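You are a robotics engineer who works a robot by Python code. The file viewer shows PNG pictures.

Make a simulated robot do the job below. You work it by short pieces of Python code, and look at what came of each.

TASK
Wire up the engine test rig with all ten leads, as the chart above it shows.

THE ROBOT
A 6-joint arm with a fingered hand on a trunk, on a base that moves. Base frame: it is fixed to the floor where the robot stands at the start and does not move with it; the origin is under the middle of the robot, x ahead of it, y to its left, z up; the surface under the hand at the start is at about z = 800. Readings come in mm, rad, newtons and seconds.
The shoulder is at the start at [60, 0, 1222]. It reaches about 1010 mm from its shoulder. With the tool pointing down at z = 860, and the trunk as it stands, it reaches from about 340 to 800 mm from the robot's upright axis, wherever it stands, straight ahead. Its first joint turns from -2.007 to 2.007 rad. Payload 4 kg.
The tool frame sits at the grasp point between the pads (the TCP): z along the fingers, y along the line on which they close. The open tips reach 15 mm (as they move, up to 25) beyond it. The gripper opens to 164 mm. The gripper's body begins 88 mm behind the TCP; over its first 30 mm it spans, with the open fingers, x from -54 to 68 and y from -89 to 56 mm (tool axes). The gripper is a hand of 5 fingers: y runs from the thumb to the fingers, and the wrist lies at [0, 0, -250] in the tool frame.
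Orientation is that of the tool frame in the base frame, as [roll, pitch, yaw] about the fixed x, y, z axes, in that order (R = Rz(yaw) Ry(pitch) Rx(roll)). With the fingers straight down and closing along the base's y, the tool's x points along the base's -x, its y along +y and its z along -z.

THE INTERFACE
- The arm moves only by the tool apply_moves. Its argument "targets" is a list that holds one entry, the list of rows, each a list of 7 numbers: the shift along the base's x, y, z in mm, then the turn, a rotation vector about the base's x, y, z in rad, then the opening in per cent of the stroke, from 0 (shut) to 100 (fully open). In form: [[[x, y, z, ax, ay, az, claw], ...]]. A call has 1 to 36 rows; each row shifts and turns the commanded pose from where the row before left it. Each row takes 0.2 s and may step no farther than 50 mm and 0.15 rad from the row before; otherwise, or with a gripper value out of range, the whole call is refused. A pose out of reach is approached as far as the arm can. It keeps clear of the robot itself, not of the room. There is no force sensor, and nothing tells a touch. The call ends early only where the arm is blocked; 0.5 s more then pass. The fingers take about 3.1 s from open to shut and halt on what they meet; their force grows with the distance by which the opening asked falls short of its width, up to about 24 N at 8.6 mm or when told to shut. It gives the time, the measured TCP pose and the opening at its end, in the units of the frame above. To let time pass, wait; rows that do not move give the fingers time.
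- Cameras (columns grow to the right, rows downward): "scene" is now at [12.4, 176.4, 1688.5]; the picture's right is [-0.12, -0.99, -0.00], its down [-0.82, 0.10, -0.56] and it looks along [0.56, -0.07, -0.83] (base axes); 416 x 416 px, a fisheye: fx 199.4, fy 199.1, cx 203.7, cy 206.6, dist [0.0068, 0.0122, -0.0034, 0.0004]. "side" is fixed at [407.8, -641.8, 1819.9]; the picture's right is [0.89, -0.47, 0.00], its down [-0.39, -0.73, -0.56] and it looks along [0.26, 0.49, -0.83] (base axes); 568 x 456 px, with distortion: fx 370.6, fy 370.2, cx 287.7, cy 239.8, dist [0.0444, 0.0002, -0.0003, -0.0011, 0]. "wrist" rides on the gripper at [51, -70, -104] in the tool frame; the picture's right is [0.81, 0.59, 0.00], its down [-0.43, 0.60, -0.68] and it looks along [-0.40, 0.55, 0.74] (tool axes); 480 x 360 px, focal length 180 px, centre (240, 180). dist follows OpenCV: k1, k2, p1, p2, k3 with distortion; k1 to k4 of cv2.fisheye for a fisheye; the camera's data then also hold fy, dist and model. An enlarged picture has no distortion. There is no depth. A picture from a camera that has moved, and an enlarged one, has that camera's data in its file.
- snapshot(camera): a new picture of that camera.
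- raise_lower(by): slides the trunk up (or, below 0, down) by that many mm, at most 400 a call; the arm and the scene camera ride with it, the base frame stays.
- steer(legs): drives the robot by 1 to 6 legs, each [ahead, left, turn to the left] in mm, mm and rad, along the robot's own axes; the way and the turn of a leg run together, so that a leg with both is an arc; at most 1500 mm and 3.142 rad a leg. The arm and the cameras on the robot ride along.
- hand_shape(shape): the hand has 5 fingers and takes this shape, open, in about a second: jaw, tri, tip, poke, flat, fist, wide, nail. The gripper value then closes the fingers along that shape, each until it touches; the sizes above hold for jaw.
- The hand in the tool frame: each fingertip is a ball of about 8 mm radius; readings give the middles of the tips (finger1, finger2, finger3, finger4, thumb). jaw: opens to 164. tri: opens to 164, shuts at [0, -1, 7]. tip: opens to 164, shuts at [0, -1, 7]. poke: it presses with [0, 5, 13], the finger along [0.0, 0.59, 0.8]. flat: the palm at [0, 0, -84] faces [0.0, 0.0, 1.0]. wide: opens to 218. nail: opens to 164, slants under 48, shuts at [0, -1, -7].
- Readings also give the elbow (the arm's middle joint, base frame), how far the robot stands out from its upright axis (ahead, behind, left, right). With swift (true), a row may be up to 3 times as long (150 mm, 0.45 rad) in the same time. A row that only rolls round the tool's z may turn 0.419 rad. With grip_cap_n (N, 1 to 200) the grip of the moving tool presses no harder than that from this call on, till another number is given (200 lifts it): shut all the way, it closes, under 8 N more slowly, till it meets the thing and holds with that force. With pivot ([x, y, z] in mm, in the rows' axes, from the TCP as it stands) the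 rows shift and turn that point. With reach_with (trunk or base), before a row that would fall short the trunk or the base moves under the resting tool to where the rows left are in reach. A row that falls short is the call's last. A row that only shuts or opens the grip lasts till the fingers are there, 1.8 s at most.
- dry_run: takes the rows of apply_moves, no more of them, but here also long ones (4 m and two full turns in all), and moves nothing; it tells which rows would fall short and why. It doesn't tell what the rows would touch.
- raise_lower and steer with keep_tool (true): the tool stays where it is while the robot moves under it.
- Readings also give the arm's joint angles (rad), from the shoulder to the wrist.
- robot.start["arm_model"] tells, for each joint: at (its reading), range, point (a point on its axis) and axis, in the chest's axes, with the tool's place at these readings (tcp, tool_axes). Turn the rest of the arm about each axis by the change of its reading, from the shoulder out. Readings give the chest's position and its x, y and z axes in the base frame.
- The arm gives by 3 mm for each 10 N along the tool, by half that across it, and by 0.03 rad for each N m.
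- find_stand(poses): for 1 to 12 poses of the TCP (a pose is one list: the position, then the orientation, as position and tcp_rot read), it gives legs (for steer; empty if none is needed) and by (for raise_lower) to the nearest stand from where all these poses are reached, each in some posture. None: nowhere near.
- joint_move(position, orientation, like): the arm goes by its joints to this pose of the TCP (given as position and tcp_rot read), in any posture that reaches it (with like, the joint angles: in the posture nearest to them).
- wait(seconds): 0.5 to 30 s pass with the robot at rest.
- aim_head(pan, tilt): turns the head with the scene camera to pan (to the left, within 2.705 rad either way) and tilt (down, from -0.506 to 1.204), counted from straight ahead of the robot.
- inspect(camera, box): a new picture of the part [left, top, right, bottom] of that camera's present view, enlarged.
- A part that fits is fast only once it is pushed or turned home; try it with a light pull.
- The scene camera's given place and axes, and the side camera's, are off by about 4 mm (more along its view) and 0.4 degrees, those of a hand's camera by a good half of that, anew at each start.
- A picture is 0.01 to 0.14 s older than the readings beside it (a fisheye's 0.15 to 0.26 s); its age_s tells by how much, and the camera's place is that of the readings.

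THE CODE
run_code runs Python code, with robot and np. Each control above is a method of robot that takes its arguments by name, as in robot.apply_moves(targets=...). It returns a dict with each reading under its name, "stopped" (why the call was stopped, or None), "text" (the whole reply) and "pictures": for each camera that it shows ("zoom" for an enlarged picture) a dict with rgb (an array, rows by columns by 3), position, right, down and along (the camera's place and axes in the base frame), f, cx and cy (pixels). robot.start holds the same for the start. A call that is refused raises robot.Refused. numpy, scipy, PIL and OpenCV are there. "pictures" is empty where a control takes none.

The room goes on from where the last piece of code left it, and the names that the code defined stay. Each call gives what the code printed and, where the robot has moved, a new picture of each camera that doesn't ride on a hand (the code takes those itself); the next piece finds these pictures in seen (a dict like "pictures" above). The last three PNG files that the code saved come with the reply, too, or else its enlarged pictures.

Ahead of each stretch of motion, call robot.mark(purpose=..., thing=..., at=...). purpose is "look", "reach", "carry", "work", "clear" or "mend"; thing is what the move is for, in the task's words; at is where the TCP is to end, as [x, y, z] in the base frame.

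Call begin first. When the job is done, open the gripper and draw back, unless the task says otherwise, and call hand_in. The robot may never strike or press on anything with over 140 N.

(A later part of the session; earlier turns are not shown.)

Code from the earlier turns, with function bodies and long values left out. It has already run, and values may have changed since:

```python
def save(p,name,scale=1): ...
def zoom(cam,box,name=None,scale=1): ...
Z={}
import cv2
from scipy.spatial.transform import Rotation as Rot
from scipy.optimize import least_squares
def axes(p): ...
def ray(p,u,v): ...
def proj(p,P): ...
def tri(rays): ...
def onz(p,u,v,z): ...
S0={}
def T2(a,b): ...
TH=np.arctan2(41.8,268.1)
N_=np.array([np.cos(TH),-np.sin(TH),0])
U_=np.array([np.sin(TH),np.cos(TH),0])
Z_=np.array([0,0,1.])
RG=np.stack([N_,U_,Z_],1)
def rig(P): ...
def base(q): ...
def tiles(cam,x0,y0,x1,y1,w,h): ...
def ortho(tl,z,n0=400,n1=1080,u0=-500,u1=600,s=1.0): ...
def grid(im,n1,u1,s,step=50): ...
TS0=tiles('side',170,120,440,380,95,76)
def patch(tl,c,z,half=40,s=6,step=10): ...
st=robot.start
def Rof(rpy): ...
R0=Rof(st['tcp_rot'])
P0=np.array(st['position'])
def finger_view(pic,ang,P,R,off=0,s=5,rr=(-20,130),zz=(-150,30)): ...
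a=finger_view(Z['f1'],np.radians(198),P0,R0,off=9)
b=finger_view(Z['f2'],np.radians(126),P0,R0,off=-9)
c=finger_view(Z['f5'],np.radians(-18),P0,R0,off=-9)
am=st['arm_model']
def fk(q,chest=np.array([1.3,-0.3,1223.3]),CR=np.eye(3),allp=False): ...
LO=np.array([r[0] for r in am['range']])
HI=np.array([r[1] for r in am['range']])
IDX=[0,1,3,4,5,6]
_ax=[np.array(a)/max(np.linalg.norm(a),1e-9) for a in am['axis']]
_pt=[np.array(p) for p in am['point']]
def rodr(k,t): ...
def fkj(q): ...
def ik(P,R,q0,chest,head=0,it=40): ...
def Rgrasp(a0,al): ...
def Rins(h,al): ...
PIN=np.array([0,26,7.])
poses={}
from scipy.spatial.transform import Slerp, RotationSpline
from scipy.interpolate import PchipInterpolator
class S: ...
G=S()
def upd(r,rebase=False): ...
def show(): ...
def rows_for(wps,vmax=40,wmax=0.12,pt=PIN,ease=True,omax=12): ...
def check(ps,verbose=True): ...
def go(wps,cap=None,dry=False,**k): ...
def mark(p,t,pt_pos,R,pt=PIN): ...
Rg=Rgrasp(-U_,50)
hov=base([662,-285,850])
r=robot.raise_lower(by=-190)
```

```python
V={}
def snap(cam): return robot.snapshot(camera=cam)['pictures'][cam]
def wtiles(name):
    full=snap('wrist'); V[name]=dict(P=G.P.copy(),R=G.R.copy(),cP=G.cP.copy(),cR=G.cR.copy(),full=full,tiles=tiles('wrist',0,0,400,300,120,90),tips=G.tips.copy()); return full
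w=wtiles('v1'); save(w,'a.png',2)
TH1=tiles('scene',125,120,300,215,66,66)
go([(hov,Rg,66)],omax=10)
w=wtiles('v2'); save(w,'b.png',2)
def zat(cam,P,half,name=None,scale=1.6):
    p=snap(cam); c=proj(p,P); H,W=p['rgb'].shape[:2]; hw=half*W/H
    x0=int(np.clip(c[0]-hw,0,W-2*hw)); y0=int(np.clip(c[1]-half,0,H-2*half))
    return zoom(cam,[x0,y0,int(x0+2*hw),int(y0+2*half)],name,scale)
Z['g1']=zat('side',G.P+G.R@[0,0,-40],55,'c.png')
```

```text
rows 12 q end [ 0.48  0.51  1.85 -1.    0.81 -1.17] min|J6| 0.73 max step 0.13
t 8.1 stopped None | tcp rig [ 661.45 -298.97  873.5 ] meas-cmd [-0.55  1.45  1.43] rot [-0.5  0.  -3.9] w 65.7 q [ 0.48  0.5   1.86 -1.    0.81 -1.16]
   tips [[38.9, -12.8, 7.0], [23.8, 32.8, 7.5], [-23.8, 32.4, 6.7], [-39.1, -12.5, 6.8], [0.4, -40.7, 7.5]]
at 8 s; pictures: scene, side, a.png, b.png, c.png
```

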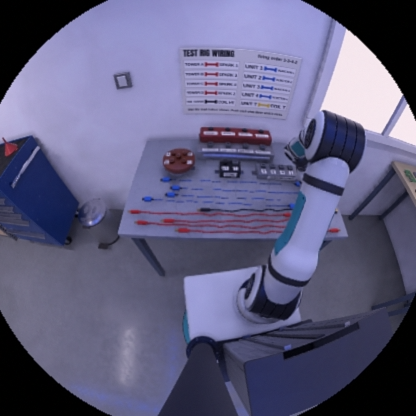

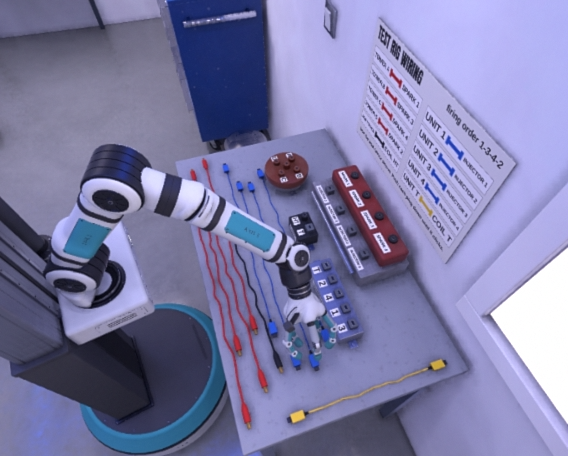

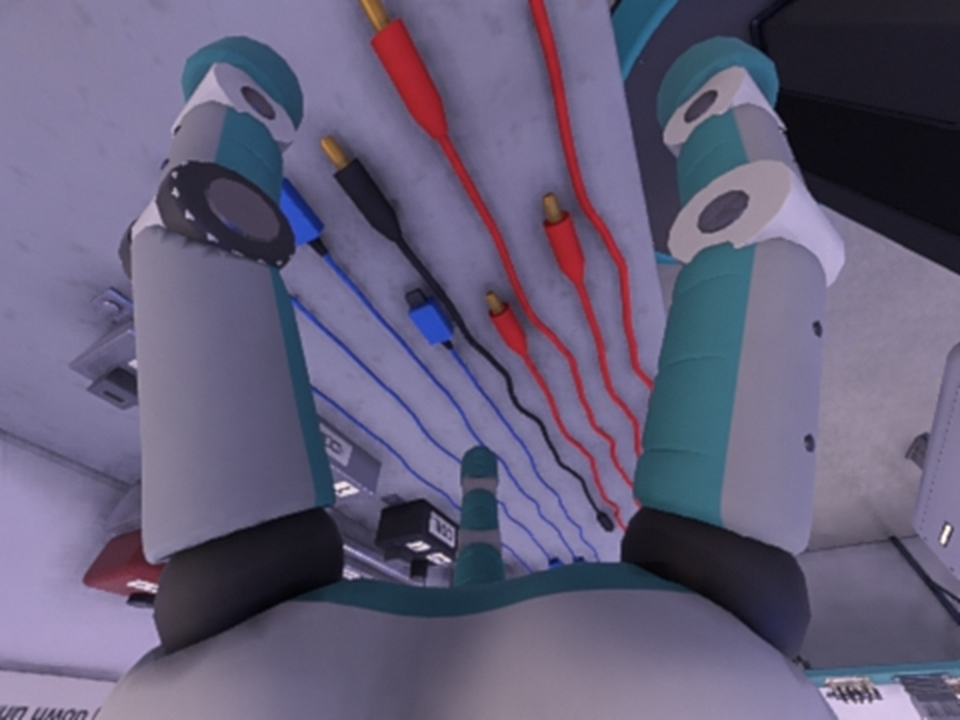

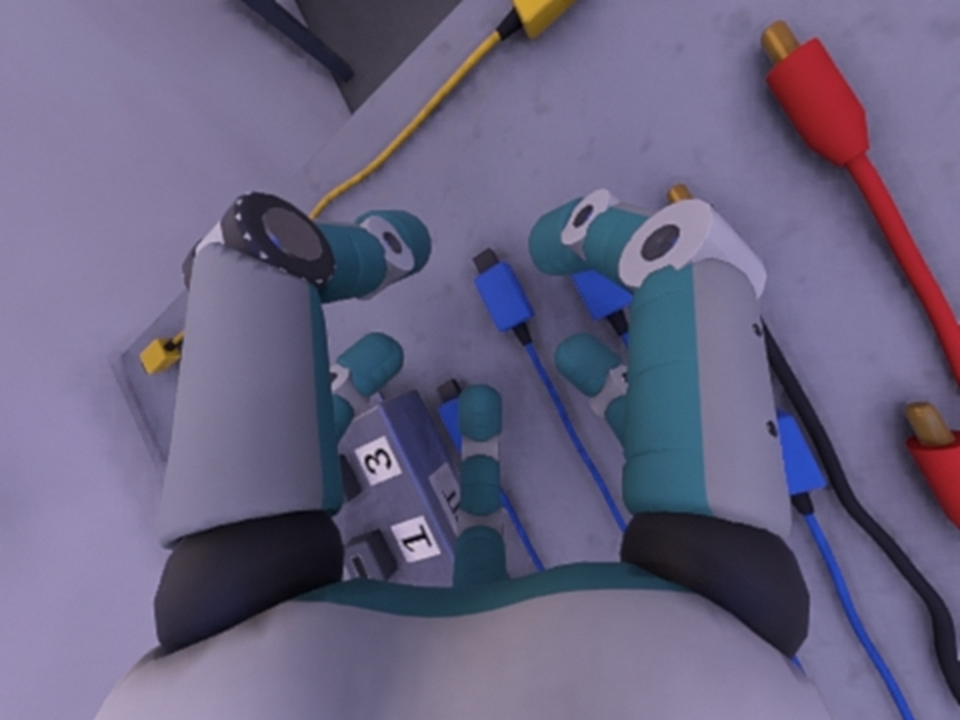

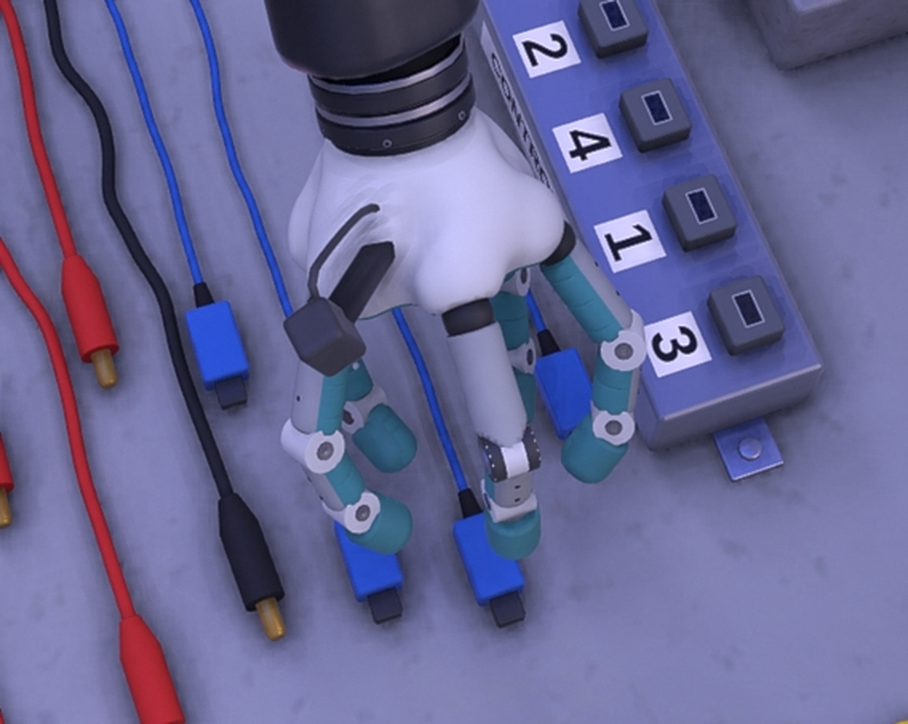

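```python
Z['g2']=zoom('wrist',[250,70,400,280]); Z['g3']=zoom('wrist',[80,70,230,280])
a=finger_view(Z['g2'],np.radians(-18),G.P,G.R,off=-9.5,s=6,rr=(10,90),zz=(-110,30))
b=finger_view(Z['g3'],np.radians(-90),G.P,G.R,off=10.5,s=6,rr=(10,90),zz=(-110,30))
c=finger_view(Z['g1'],np.radians(198),G.P,G.R,off=9.5,s=6,rr=(10,90),zz=(-110,30))
save(np.hstack([a,b,c]),'a.png')
Z['g4']=zoom('wrist',[170,100,320,230],'b.png',2.2)
Z['g5']=zat('scene',G.P+G.R@[0,0,-30],30,'c.png',2)
print(G.R.T@(V['v2']['full']['position']-G.P), axes(V['v2']['full'])@G.R)
print(V['v1']['R'].T@(V['v1']['full']['position']-V['v1']['P']), axes(V['v1']['full'])@V['v1']['R'])
print(R0.T@(np.array([313.5,-393.2,1209.7])-P0))
```

```text
[  51.61  -66.83 -102.8 ] [[ 0.81  0.59  0.  ]
 [-0.43  0.6  -0.68]
 [-0.4   0.55  0.74]]
[  50.33  -68.27 -103.49] [[ 0.81  0.59  0.  ]
 [-0.43  0.6  -0.68]
 [-0.4   0.55  0.74]]
[  49.86  -68.47 -102.29]
at 8 s; pictures: a.png, b.png, c.png
```

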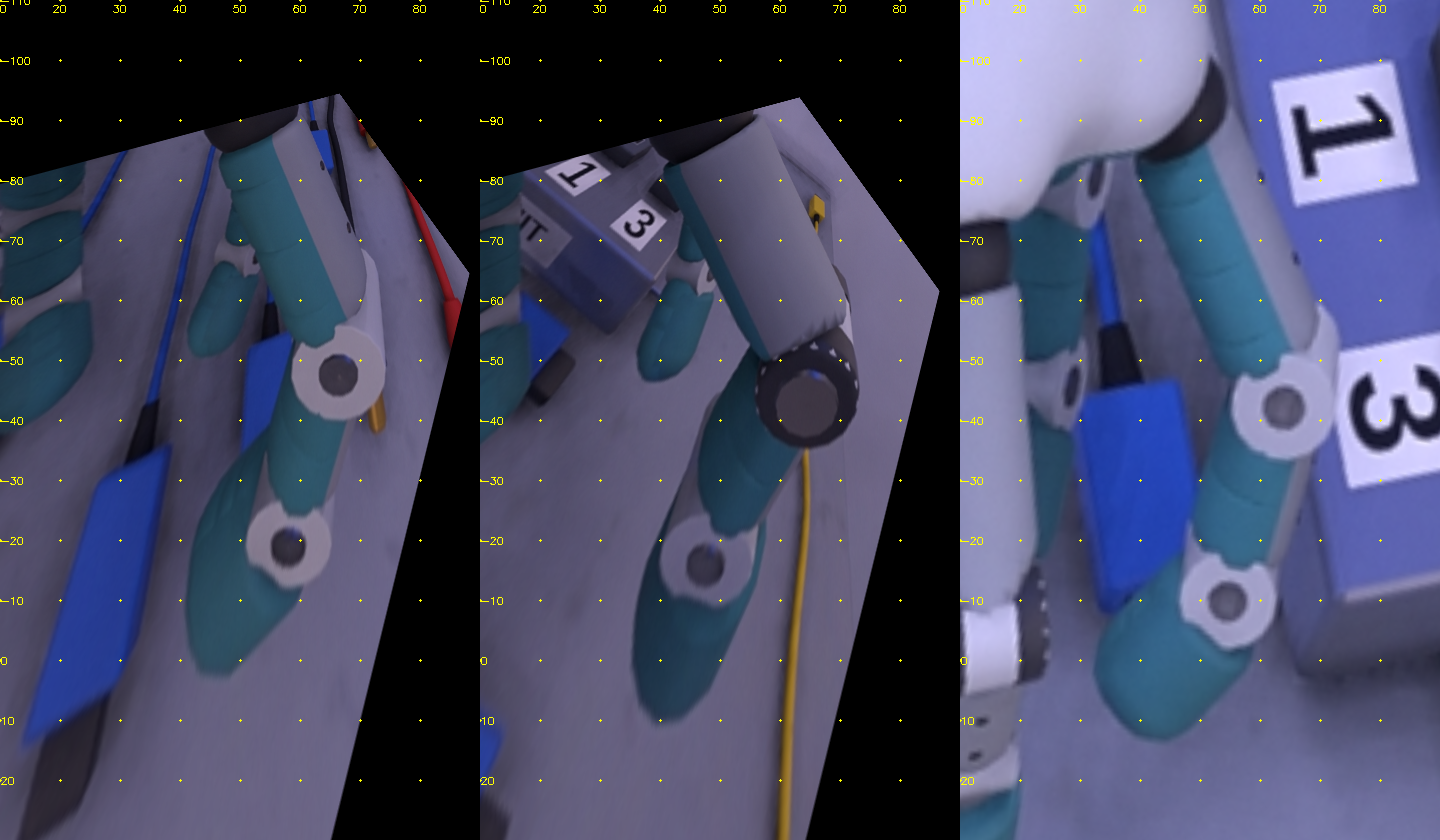

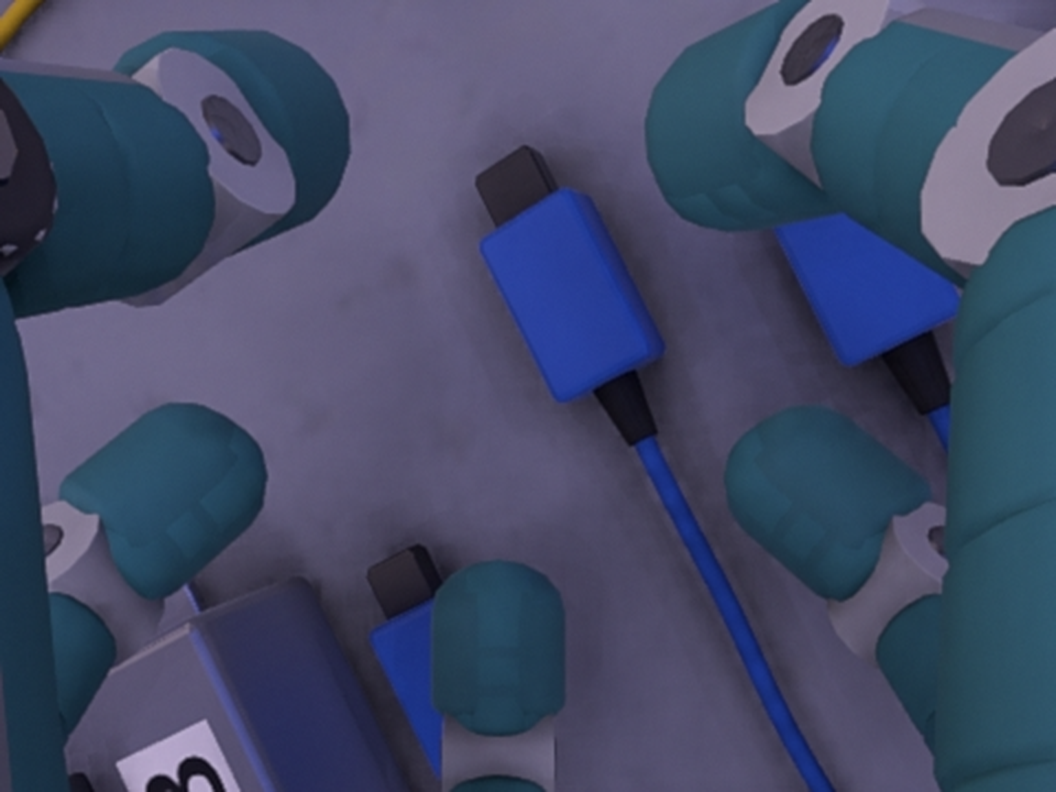

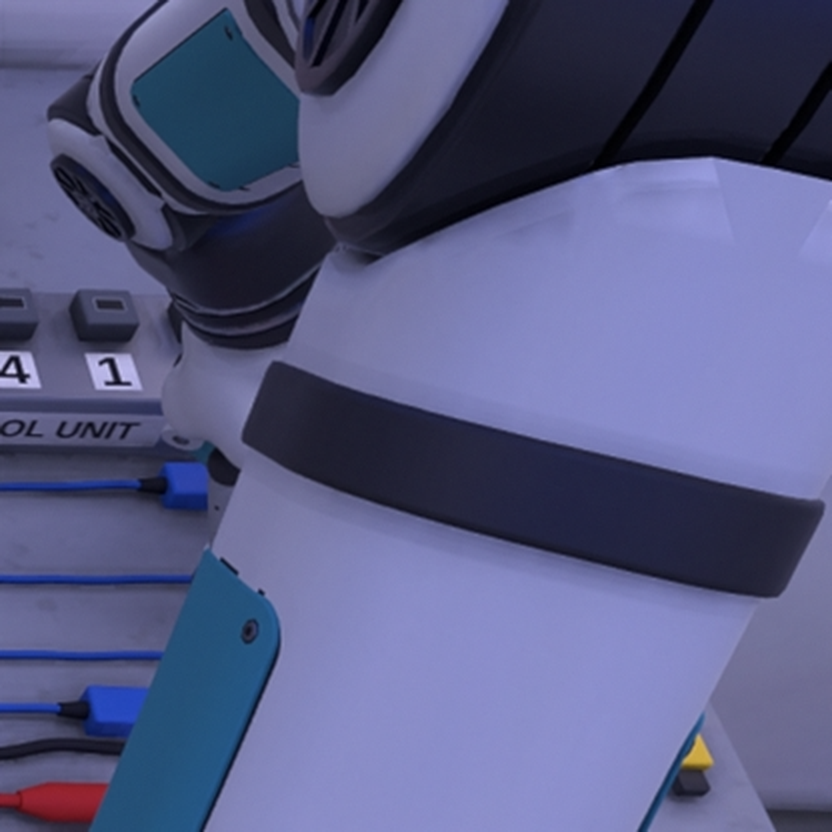

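```python
np.set_printoptions(precision=4)
for k in ['v1','v2']:
    v=V[k]; f=v['full']
    print(k,'meas',v['R'].T@(f['position']-v['P']),'cmd',v['cR'].T@(f['position']-v['cP'])); print(axes(f)@v['R']); print(axes(f)@v['cR'])
print({a:b for a,b in Z['g4'].items() if a!='rgb'})
np.set_printoptions(precision=2)
ims=[]
for tl in [V['v1']['tiles'],V['v2']['tiles'],TS0,TH1]:
    ims.append(grid(ortho(tl,803,430,830,-480,-130,1.8),830,-130,1.8))
save(np.hstack(ims[:2]),'a.png'); save(np.hstack(ims[2:]),'b.png')
```

```text
v1 meas [  50.3265  -68.2691 -103.4902] cmd [  50.3265  -68.2691 -103.4902]
[[ 0.8105  0.5858  0.0006]
 [-0.4307  0.5965 -0.6772]
 [-0.3971  0.5486  0.7358]]
[[ 0.8105  0.5858  0.0006]
 [-0.4307  0.5965 -0.6772]
 [-0.3971  0.5486  0.7358]]
v2 meas [  51.6067  -66.832  -102.7983] cmd [  52.095   -66.4378 -104.9806]
[[ 0.8102  0.5861  0.0001]
 [-0.4311  0.5961 -0.6773]
 [-0.397   0.5488  0.7357]]
[[ 0.8085  0.5885 -0.0017]
 [-0.4346  0.5951 -0.676 ]
 [-0.3968  0.5472  0.7369]]
{'position': array([ 558.9, -374.4,  995.2]), 'right': array([-0.7292,  0.5711, -0.377 ]), 'down': array([0.5666, 0.8128, 0.1353]), 'along': array([ 0.3837, -0.115 , -0.9163]), 'f': 498.0, 'cx': 226.2, 'cy': 221.5, 'age_s': 0.027}
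at 8 s; pictures: a.png, b.png
```

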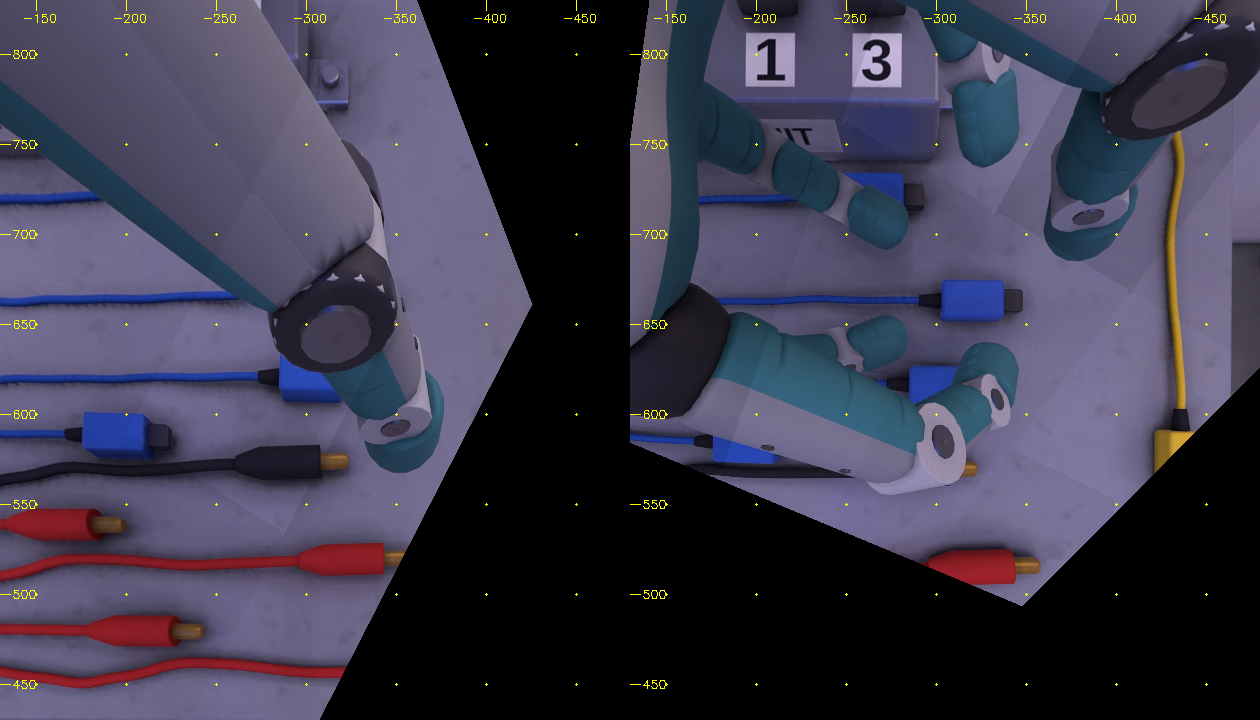

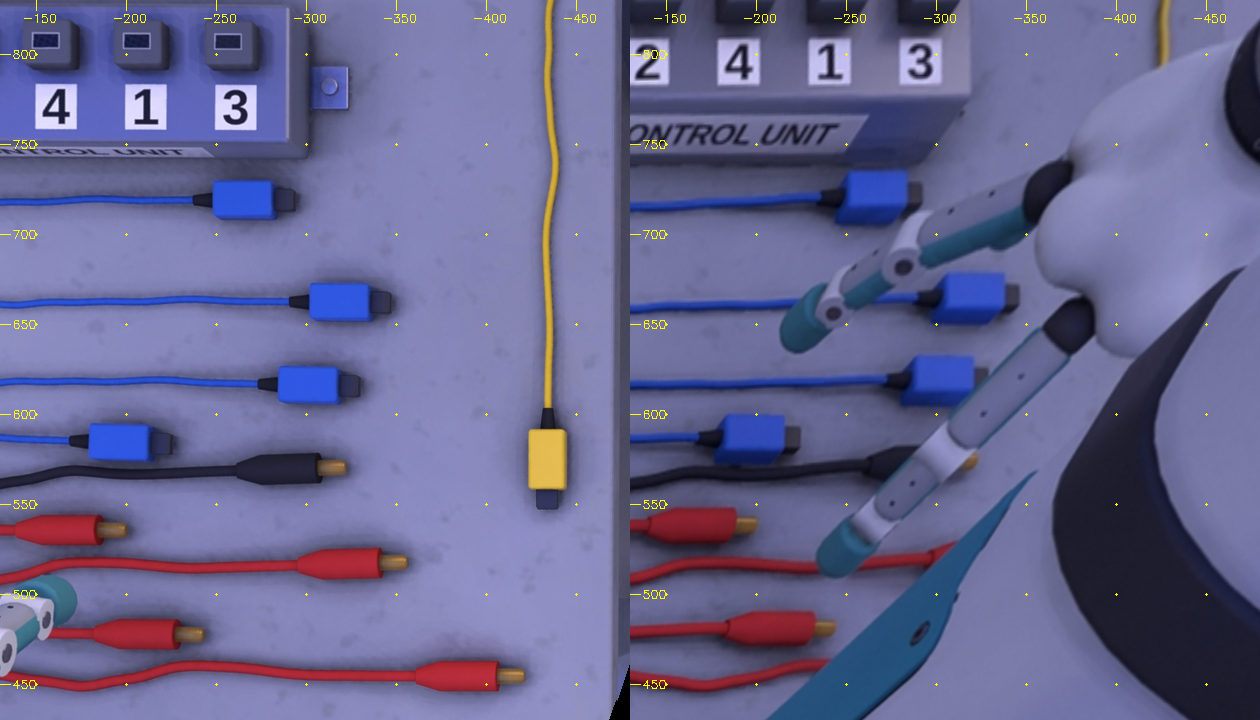

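```python
from scipy.spatial import ConvexHull
from scipy import ndimage as ndi
def sph(n=60):
    i=np.arange(n)+.5; ph=np.arccos(1-2*i/n); th=np.pi*(1+5**.5)*i
    return np.vstack([np.stack([np.cos(th)*np.sin(ph),np.sin(th)*np.sin(ph),np.cos(ph)],1),np.eye(3),-np.eye(3)])
SP=sph()
def rbox(x,y,z0,z1,r):
    C=np.array([[sx*(x/2-r),sy*(y/2-r),z] for sx in(-1,1) for sy in(-1,1) for z in(z0+r,z1-r)]); return (C[:,None]+r*SP[None]).reshape(-1,3)
def rev(prof,n=40):
    t=np.linspace(0,2*np.pi,n,endpoint=False); return np.vstack([np.stack([r*np.cos(t),r*np.sin(t),np.full(n,z)],1) for r,z in prof])
# plug frame: origin at the front face, z toward the tip, x across the width
DIM=dict(W=20,T=12,L=32,bw=12,bt=5.5,bl=11.5,D=16,RL=32,RT=46,pd=8,pl=14)
def parts(kind,D=None):
    D=D or DIM
    if kind=='flat': return dict(body=rbox(D['W'],D['T'],-D['L'],0,1.5),tip=rbox(D['bw'],D['bt'],-1,D['bl'],0.8),boot=rev([(4,-D['L']),(2.8,-D['L']-12)]))
    p=D['pd']/2
    return dict(body=rev([(D['D']/2,0),(D['D']/2,-D['RL']),(4.2,-D['RT'])]),tip=rev([(p,0),(p,D['pl']-2.5),(p-.7,D['pl']-.9),(p-2,D['pl'])]))
def score(rgb,col):
    a=cv2.GaussianBlur(rgb.astype(np.float32),(0,0),0.7); r,g,b=a[...,0],a[...,1],a[...,2]
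    if col=='blue': return (b-1.45*r-0.25*g)/ (b.mean()) 
    if col=='red': return (r-1.3*g)/b.mean()
    if col=='yellow': return (0.5*(r+g)-b)/b.mean()
    if col=='gold': return (0.6*r+0.4*g-b)/b.mean()
    if col=='dark': return -(r+g+b)/3/b.mean()
def hull2(pic,X):
    uv=proj(pic,X); h=ConvexHull(uv); return uv[h.vertices],h.equations
def edge_pts(pic,X,col,rng=8,step=2.5,minc=0.12,excl=()):
    sc=score(pic['rgb'],col); H,W=sc.shape; v,_=hull2(pic,X); v=np.vstack([v,v[:1]])
    s=np.r_[0,np.cumsum(np.linalg.norm(np.diff(v,axis=0),axis=1))]; t=np.arange(0,s[-1],step)
    f=lambda t:np.stack([np.interp(t%s[-1],s,v[:,0]),np.interp(t%s[-1],s,v[:,1])],1)
    p=f(t); d=f(t+1.5)-f(t-1.5); nr=np.stack([d[:,1],-d[:,0]],1); nr/=np.linalg.norm(nr,axis=1)[:,None]
    k=np.arange(-rng,rng+.01,.25); Q=p[:,None]+k[None,:,None]*nr[:,None]
    val=ndi.map_coordinates(sc,[Q[...,1]-.5,Q[...,0]-.5],order=1,mode='nearest')
    gr=-ndi.gaussian_filter1d(val,3,axis=1,order=1,mode='nearest')*4; out=[]
    eqs=[hull2(pic,E)[1] for E in excl]
    for i in range(len(p)):
        j=np.argmax(gr[i,4:-4])+4
        if gr[i,j]*3<minc or not(gr[i,j]>=gr[i,j-1] and gr[i,j]>=gr[i,j+1]): continue
        o=0.5*(gr[i,j-1]-gr[i,j+1])/(gr[i,j-1]-2*gr[i,j]+gr[i,j+1]-1e-12); q=p[i]+(k[j]+o*.25)*nr[i]
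        if not(3<q[0]<W-3 and 3<q[1]<H-3): continue
        if any((e[:,:2]@q+e[:,2]).max()<1.5 for e in eqs): continue
        out.append(q)
    return np.array(out).reshape(-1,2)
def hres(pic,X,pts):
    _,e=hull2(pic,X); return (pts@e[:,:2].T+e[:,2]).max(1)
def lying(n,u,z,yaw):
    a=base([np.cos(yaw),np.sin(yaw),0]); return base([n,u,z]),np.stack([np.cross(Z_,a),Z_,a],1)
def tf(X,pose): return X@pose[1].T+pose[0]
def overlay(pic,Xs,pts=None,s=2,crop=None):
    im=cv2.resize(pic['rgb'],None,fx=s,fy=s,interpolation=cv2.INTER_CUBIC); allv=[]
    for X in Xs:
        v,_=hull2(pic,X); allv.append(v); cv2.polylines(im,[np.round((v*s-.5)*16).astype(np.int32)],True,(0,255,0),1,cv2.LINE_AA,4)
    if pts is not None:
        for q in pts: cv2.circle(im,tuple(np.round(q*s-.5).astype(int).tolist()),1,(255,255,0),-1)
    if crop:
        c=np.vstack(allv); c=(c.min(0)+c.max(0))/2*s; im=cv2.getRectSubPix(im,(crop,crop),(float(c[0]),float(c[1])))
    return im
def best_tile(tl,P):
    m=[]
    for t in tl:
        uv=proj(t,P); H,W=t['rgb'].shape[:2]; ok=(np.array(P)-t['position'])@t['along']>0
        m.append(min(uv[0],W-uv[0],uv[1],H-uv[1]) if ok else -1e9)
    return tl[int(np.argmax(m))]
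# size of the flat plug from the side camera, three plugs together
views=[(best_tile(TS0,base([n,u,801])),[n,u-17,-np.pi/2]) for n,u in [(662,-319),(617,-302),(720,-265)]]+[(best_tile(TS0,base([575,-434,801])),[559,-434,np.pi])]
cols=['blue']*3+['yellow']
x=np.r_[20,12,32,np.concatenate([v[1] for v in views])]
def Xof(x,i):
    D=dict(DIM,W=x[0],T=x[1],L=x[2]); p=x[3+3*i:6+3*i]; return {k:tf(X,lying(p[0],p[1],795.3+x[1]/2,p[2])) for k,X in parts('flat',D).items()}
for it in range(3):
    E=[edge_pts(v[0],Xof(x,i)['body'],cols[i],rng=[7,4,3][it],excl=[Xof(x,i)['tip'],Xof(x,i)['boot']]) for i,v in enumerate(views)]
    s=least_squares(lambda x:np.concatenate([hres(v[0],Xof(x,i)['body'],E[i]) for i,v in enumerate(views)]),x,loss='cauchy',f_scale=.4); x=s.x
print(x,np.median(abs(s.fun)))
ims=[overlay(v[0],Xof(x,i).values(),E[i],3,400) for i,v in enumerate(views)]
save(np.hstack(ims),'a.png')
pic=Z['g4']; y=np.array([663,-336,801.3,-np.pi/2,12])
def Xw(y): return {k:tf(X,lying(*y[:4])) for k,X in parts('flat',dict(DIM,W=x[0],T=y[4],L=x[2])).items()}
for it in range(4):
    e=edge_pts(pic,Xw(y)['body'],'blue',rng=[9,5,3,3][it],excl=[Xw(y)['tip'],Xw(y)['boot']]); s=least_squares(lambda y:hres(pic,Xw(y)['body'],e),y,loss='cauchy',f_scale=.4); y=s.x
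print(y,np.median(abs(s.fun))); save(overlay(pic,Xw(y).values(),e,4,700),'b.png')
```

```text
[  19.54   14.86   32.43  662.03 -335.73   -1.58  615.9  -318.35   -1.6   718.9  -282.3    -1.57  558.8  -433.97    3.14] 0.10944973355225329
[ 662.06 -335.11  805.05   -1.58   14.75] 0.0754508432627432
at 8 s; pictures: a.png, b.png
```

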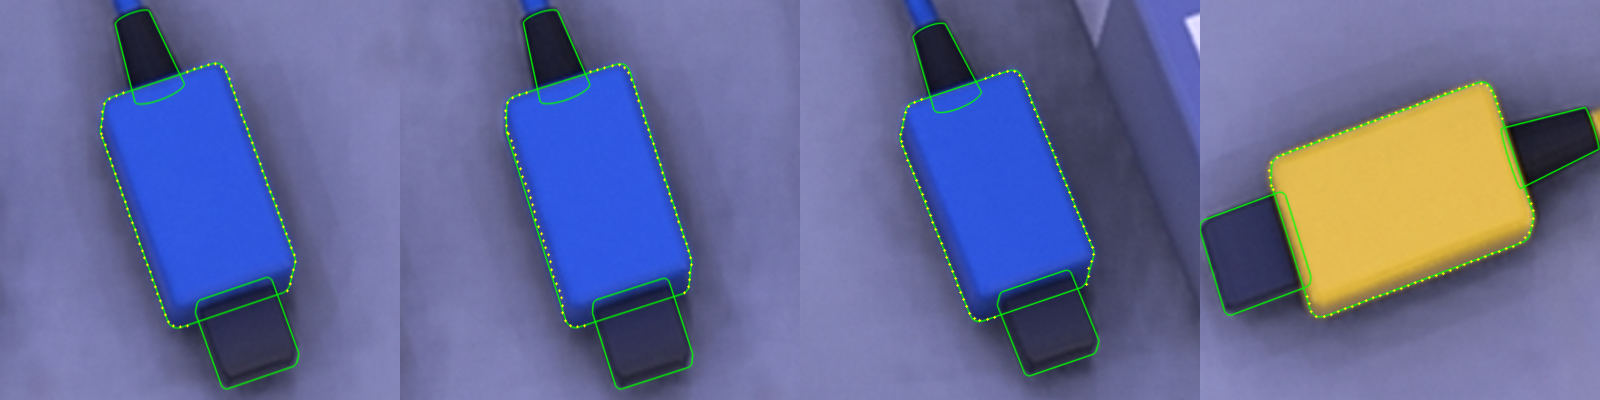

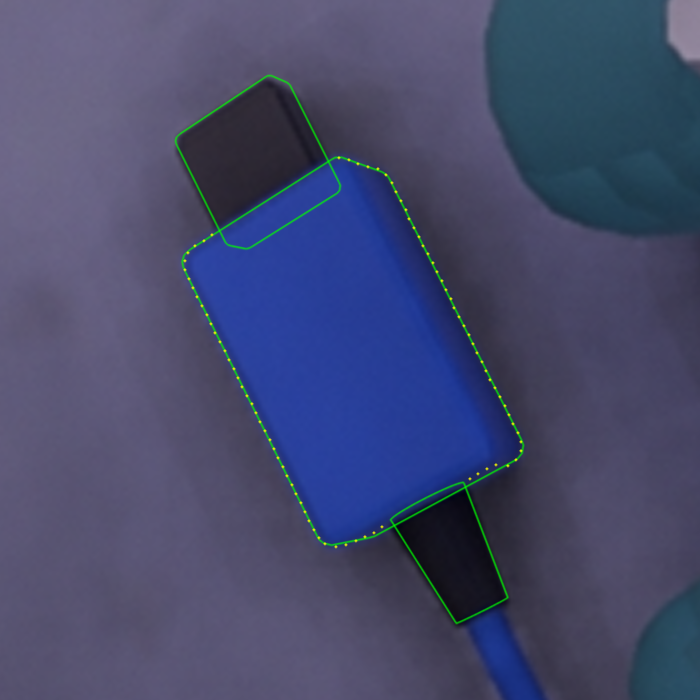

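```python
DIM.update(W=20,T=15,L=33,bl=11)
CT=np.array([51.1,-70.4,-104.]); _al=np.array([-0.6773*np.cos(np.radians(54)),0.6773*np.sin(np.radians(54)),0.7357]); _al/=np.linalg.norm(_al)
_rt=np.array([np.sin(np.radians(54)),np.cos(np.radians(54)),0]); CR=np.array([_rt,np.cross(_al,_rt),_al])
def retool(p,P,R):
    q=dict(p); A=CR@R.T; q.update(position=P+R@CT,right=A[0],down=A[1],along=A[2]); return q
def wz(Pw,half=45,name=None,scale=2):
    """wrist enlargement round a base point, posed by the commanded place and the measured turn"""
    f=retool(snap('wrist'),G.cP,G.R); c=proj(f,Pw); hw=half*4/3
    x0=int(np.clip(c[0]-hw,0,480-2*hw)); y0=int(np.clip(c[1]-half,0,360-2*half))
    z=zoom('wrist',[x0,y0,int(x0+2*hw),int(y0+2*half)],name,scale); G.camlog.append((G.cP.copy(),G.cR.copy(),G.P.copy(),G.R.copy(),z['position'].copy()))
    return retool(z,G.cP,G.R)
G.camlog=[]
def fit_lying(pics,kind,col,y0,free=(0,1,2,3),rngs=(10,6,3,3),name=None,extra=None):
    y=np.array(y0,float); PT=parts(kind); fr=list(free)
    def X(y): return {k:tf(v,lying(*y)) for k,v in PT.items()}
    def full(w): y2=y.copy(); y2[fr]=w; return y2
    for rg in rngs:
        M=X(y); E=[edge_pts(p,M['body'],col,rng=rg,excl=[M[k] for k in M if k!='body']) for p in pics]
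        s=least_squares(lambda w:np.concatenate([hres(p,tf(PT['body'],lying(*full(w))),e) for p,e in zip(pics,E)]),y[fr],loss='cauchy',f_scale=.5,x_scale=np.array([1,1,1,.03])[fr]); y=full(s.x)
    print('  plug',y[:3],'yaw deg',round(np.degrees(y[3]),1),'res',np.median(abs(s.fun)).round(2),'n',len(s.fun))
    if name: save(np.hstack([overlay(p,X(y).values(),e,3,600) for p,e in zip(pics,E)]),name)
    return y
pic=wz(base([662,-320,803]),35); y=fit_lying([pic],'flat','blue',[663,-338,803,-np.pi/2],name='c.png')
def tipc(op): return np.array([0,(op+16)/2*0.809,7.])
a0=lying(*y)[1][:,2]; AL=42
Rg=Rgrasp(a0,AL); pin=base([y[0],y[1],805.5])-25*a0
mark('reach','blue lead, right plug',pin,Rg)
go([(pin+[0,0,16]-a0*4,Rg,66),(pin+[0,0,1],Rg,66)],pt=tipc(66),vmax=20)
pic=wz(pin,50,'a.png'); y2=fit_lying([pic],'flat','blue',y,name='c.png')
Z['g6']=zat('side',pin,40,'b.png')
```

```text
plug [ 664.31 -339.7   802.85] yaw deg -90.9 res 0.12 n 162
  rows 5 q end [ 0.49  0.64  1.83 -1.25  0.84 -0.92] min|J6| 0.81 max step 0.08
t 9.6 stopped None | tcp rig [ 665.75 -331.7   837.5 ] meas-cmd [ 1.31 -0.01  1.67] rot [ 1.2 -0.  -1.4] w 65.7 q [ 0.49  0.63  1.83 -1.24  0.84 -0.93]
   tips [[38.9, -12.8, 7.0], [22.9, 33.0, 5.2], [-23.7, 32.4, 6.9], [-39.1, -12.5, 6.8], [0.4, -40.7, 7.5]]
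  plug [ 663.14 -337.97  802.33] yaw deg -90.6 res 0.13 n 140
at 10 s; pictures: scene, side, a.png, c.png, b.png
```

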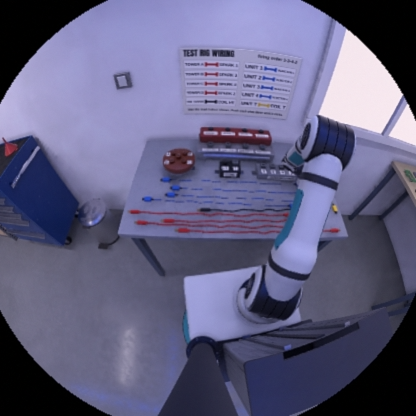

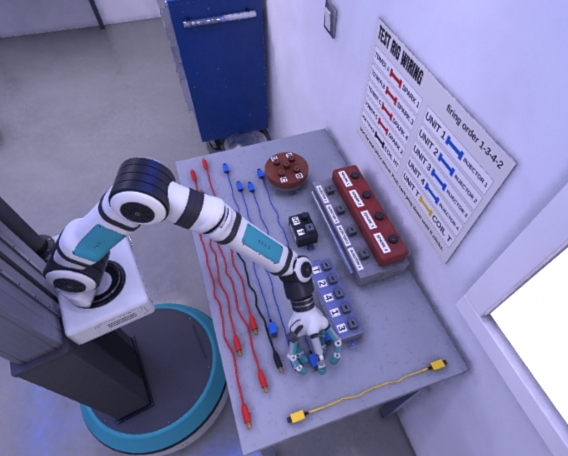

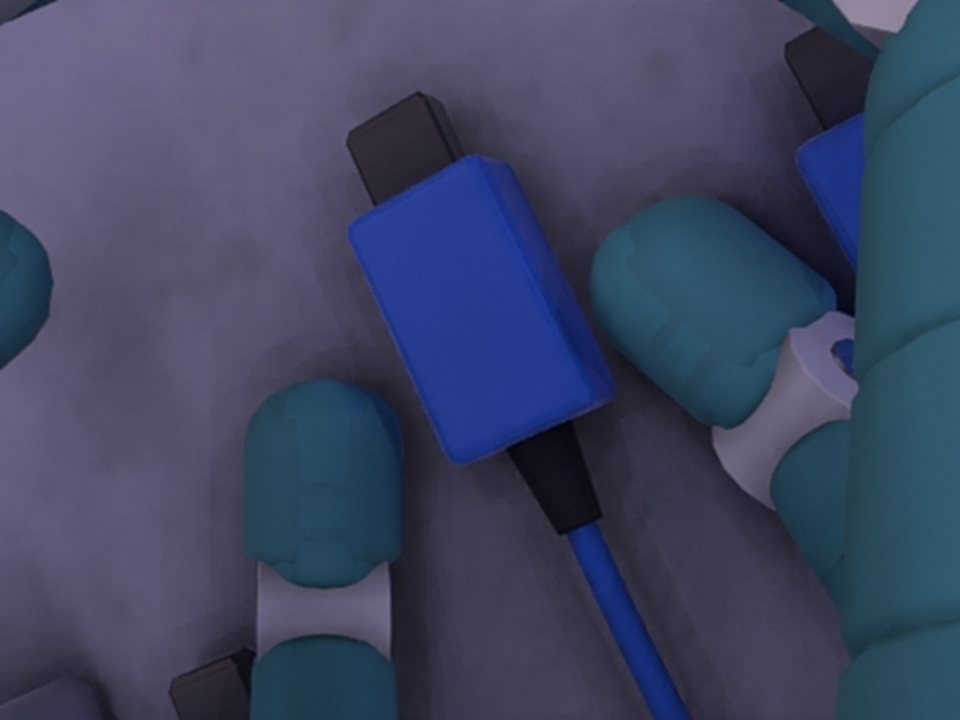

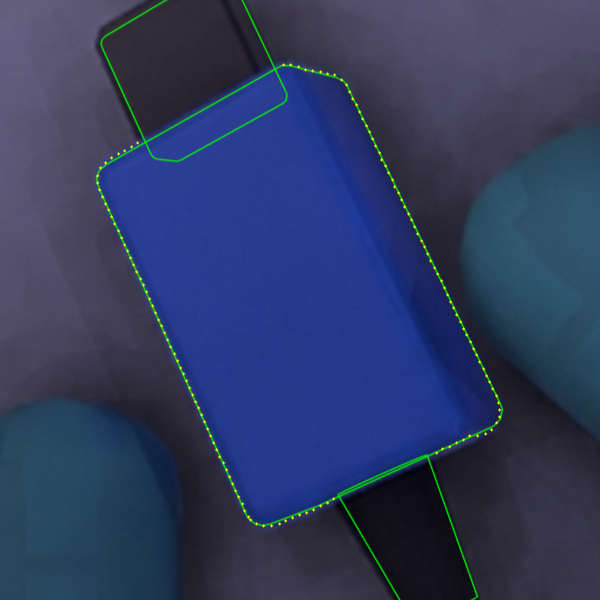

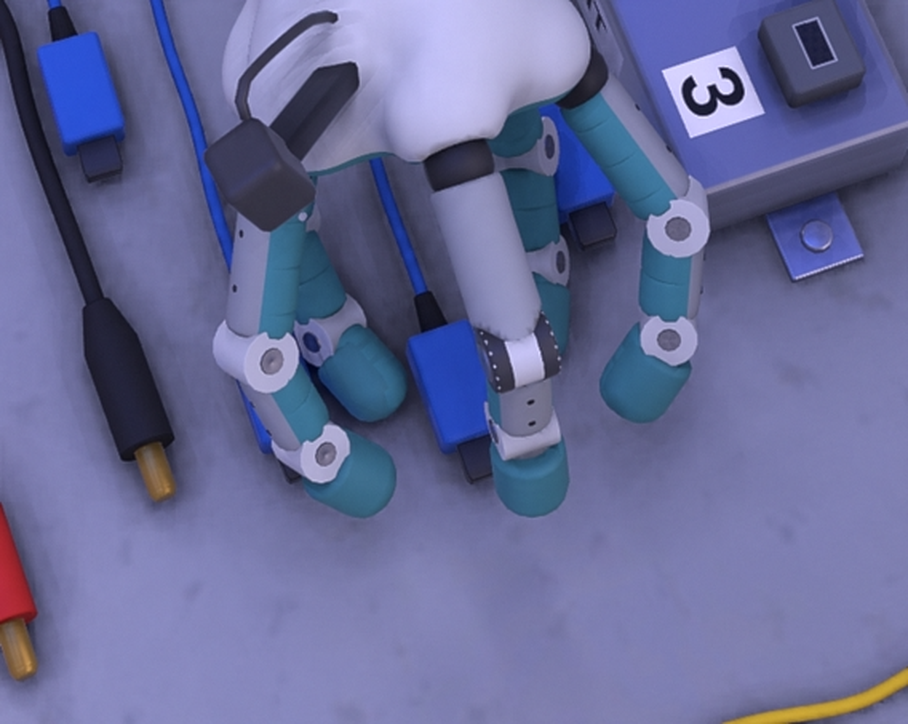

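```python
a0=lying(*y2)[1][:,2]; pin=base([y2[0]+3,y2[1],804.8])-25*a0
mark('reach','blue lead, right plug',pin,Rg)
def tcp_for(pin,R,op): return pin-R@tipc(op)
O=np.zeros(3)
go([(tcp_for(pin,Rg,58),Rg,58),(tcp_for(pin,Rg,50),Rg,50),(tcp_for(pin,Rg,48),Rg,40)],pt=O,omax=9,ease=False)
def grip(op,cap=None,extra=0):
    kw={} if cap is None else {'grip_cap_n':cap}
    r=robot.apply_moves(targets=[[[0,0,0,0,0,0,op/1.64]]*(1+extra)],**kw); G.open=op; upd(r); show(); return r
grip(0)
pic=wz(pin,55,'a.png'); Z['g6']=zat('side',pin,40,'b.png'); print(G.r['text'])
```

```text
rows 3 q end [ 0.48  0.65  1.83 -1.25  0.84 -0.9 ] min|J6| 0.84 max step 0.02
t 11.1 stopped None | tcp rig [ 666.08 -325.37  829.8 ] meas-cmd [-0.16 -0.29  1.08] rot [ 1.2 -0.  -1.4] w 39.2 q [ 0.48  0.64  1.84 -1.25  0.84 -0.9 ]
   tips [[14.6, -5.8, 1.0], [17.2, 16.2, 3.2], [-14.7, 14.0, 3.4], [-15.7, -5.4, 2.3], [-0.1, -21.1, 3.4]]
t 14.5 stopped None | tcp rig [ 665.57 -324.74  832.  ] meas-cmd [-0.66  0.34  3.28] rot [-1.9 -1.  -0.4] w 4.5 q [ 0.48  0.64  1.84 -1.25  0.84 -0.9 ]
   tips [[4.8, 4.4, 8.4], [14.7, 12.8, 4.1], [-13.3, 12.1, 5.1], [-3.9, 3.8, 8.4], [0.8, -4.5, 5.1]]
t: 14.5
position: [607.6, -423.4, 832.0]
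tcp_rot: [-2.302, 0.001, 2.971]
gripper_width: 4.5
shape: jaw
fingertips: [[4.8, 4.4, 8.4], [14.7, 12.8, 4.1], [-13.3, 12.1, 5.1], [-3.9, 3.8, 8.4], [0.8, -4.5, 5.1]]
joint angles: [0.476, 0.641, 0.0, 1.836, -1.25, 0.843, -0.904]
elbow: [390.8, -111.8, 1293.6]
joints allow a turn about the tool's z of: [3.84, -2.094]
trunk travel left (down, up): [-560.0, 430.0]
robot x, y, heading: [114.9, 3.9, -0.002]
stands out: [587.0, 313.0, 308.0, 440.0]
chest position: [115.7, -0.0, 1033.9]
chest axes: [[1.0, -0.0014, -0.0011], [0.0014, 1.0, -0.0001], [0.0011, 0.0001, 1.0]]
head pan, tilt: [-0.124, 0.974]
at 14 s; pictures: scene, side, a.png, b.png
```

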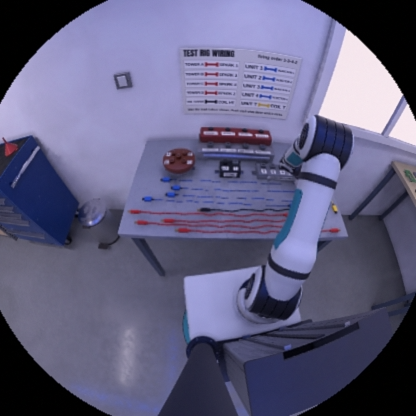

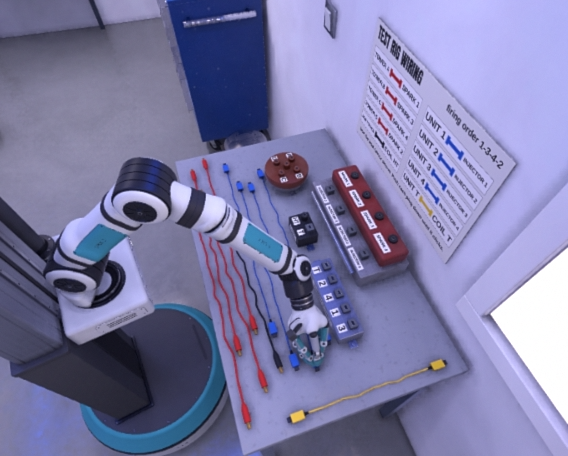

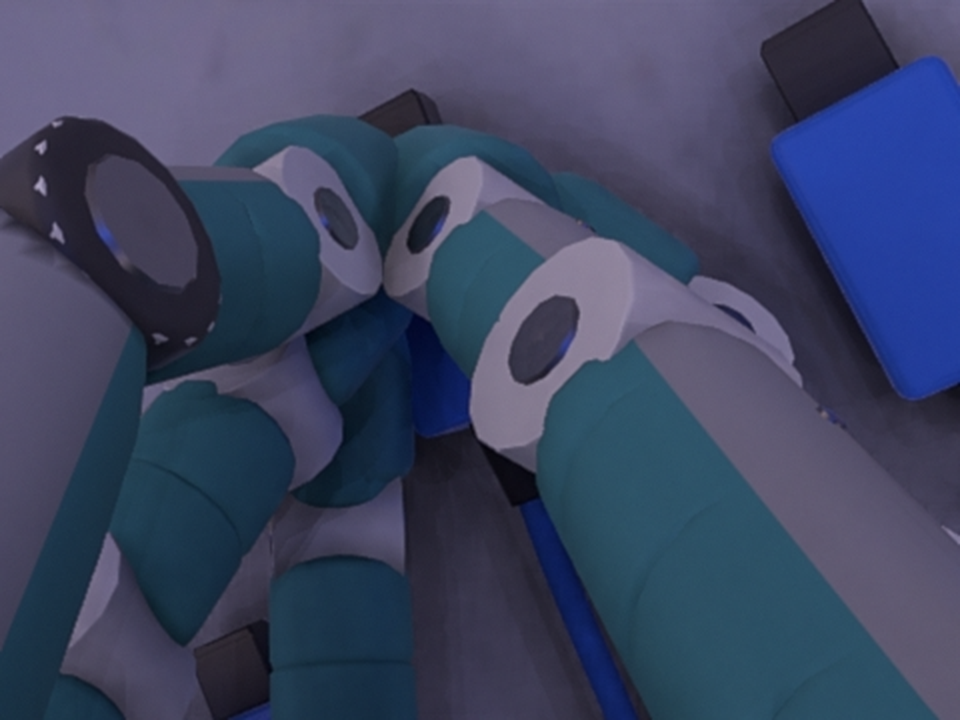

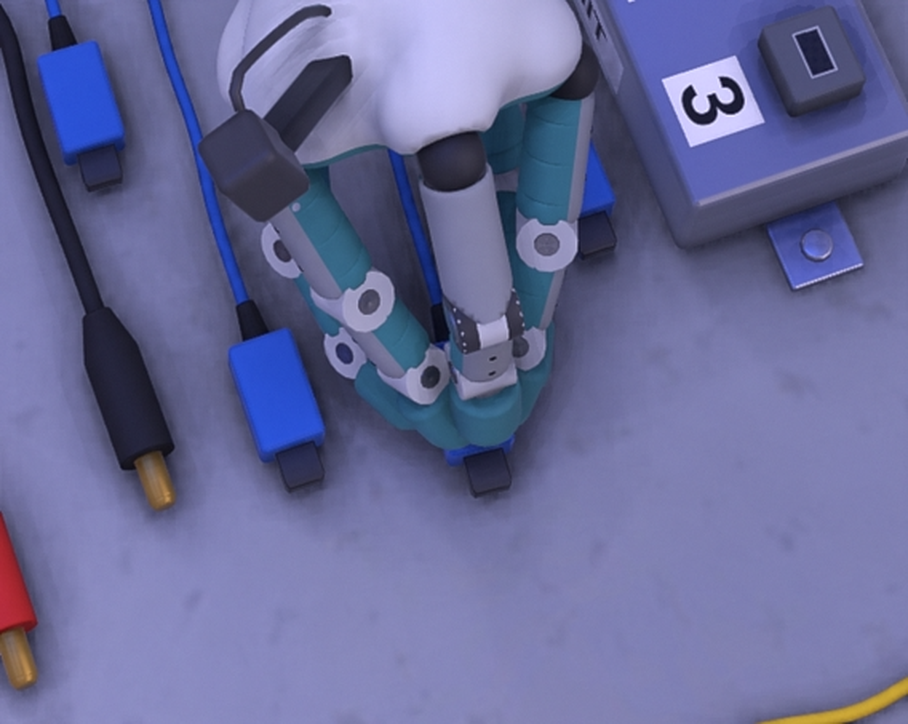

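```python
up=G.cP+[0,0,50]
robot.mark(purpose='mend',thing='blue lead, right plug',at=[float(x) for x in up])
go([(G.cP+[0,0,14],Rg,30),(up,Rg,66)],pt=O,omax=20,vmax=25)
r=robot.hand_shape(shape='tri'); G.open=164; upd(r); show()
pic=wz(pin,45,'a.png'); y=fit_lying([pic],'flat','blue',y2+[3,-3,0,0],name='c.png',rngs=(16,10,5,3,3))
Z['g6']=zat('side',G.P,70,'b.png')
```

```text
rows 5 q end [ 0.48  0.55  1.84 -1.18  0.87 -1.02] min|J6| 0.84 max step 0.04
t 16.0 stopped None | tcp rig [ 664.77 -326.08  877.8 ] meas-cmd [-1.47 -1.   -0.92] rot [ 2.1 -1.  -1.4] w 37.8 q [ 0.48  0.55  1.84 -1.18  0.87 -1.02]
   tips [[24.7, -8.0, 6.3], [15.8, 21.2, 5.7], [-15.5, 21.0, 5.9], [-25.8, -7.8, 6.5], [0.9, -27.1, 6.5]]
t 16.9 stopped None | tcp rig [ 666.36 -325.23  880.6 ] meas-cmd [ 0.12 -0.14  1.88] rot [ 2.1 -1.  -1.4] w 157.5 q [ 0.48  0.55  1.84 -1.17  0.87 -1.02]
   tips [[109.6, -36.6, -8.5], [50.5, 70.4, 8.1], [-51.5, 70.1, 8.7], [-105.5, -33.7, -5.0], [0.0, -88.8, 7.0]]
  plug [ 662.06 -339.48  801.89] yaw deg -96.1 res 0.09 n 123
at 17 s; pictures: scene, side, a.png, c.png, b.png
```

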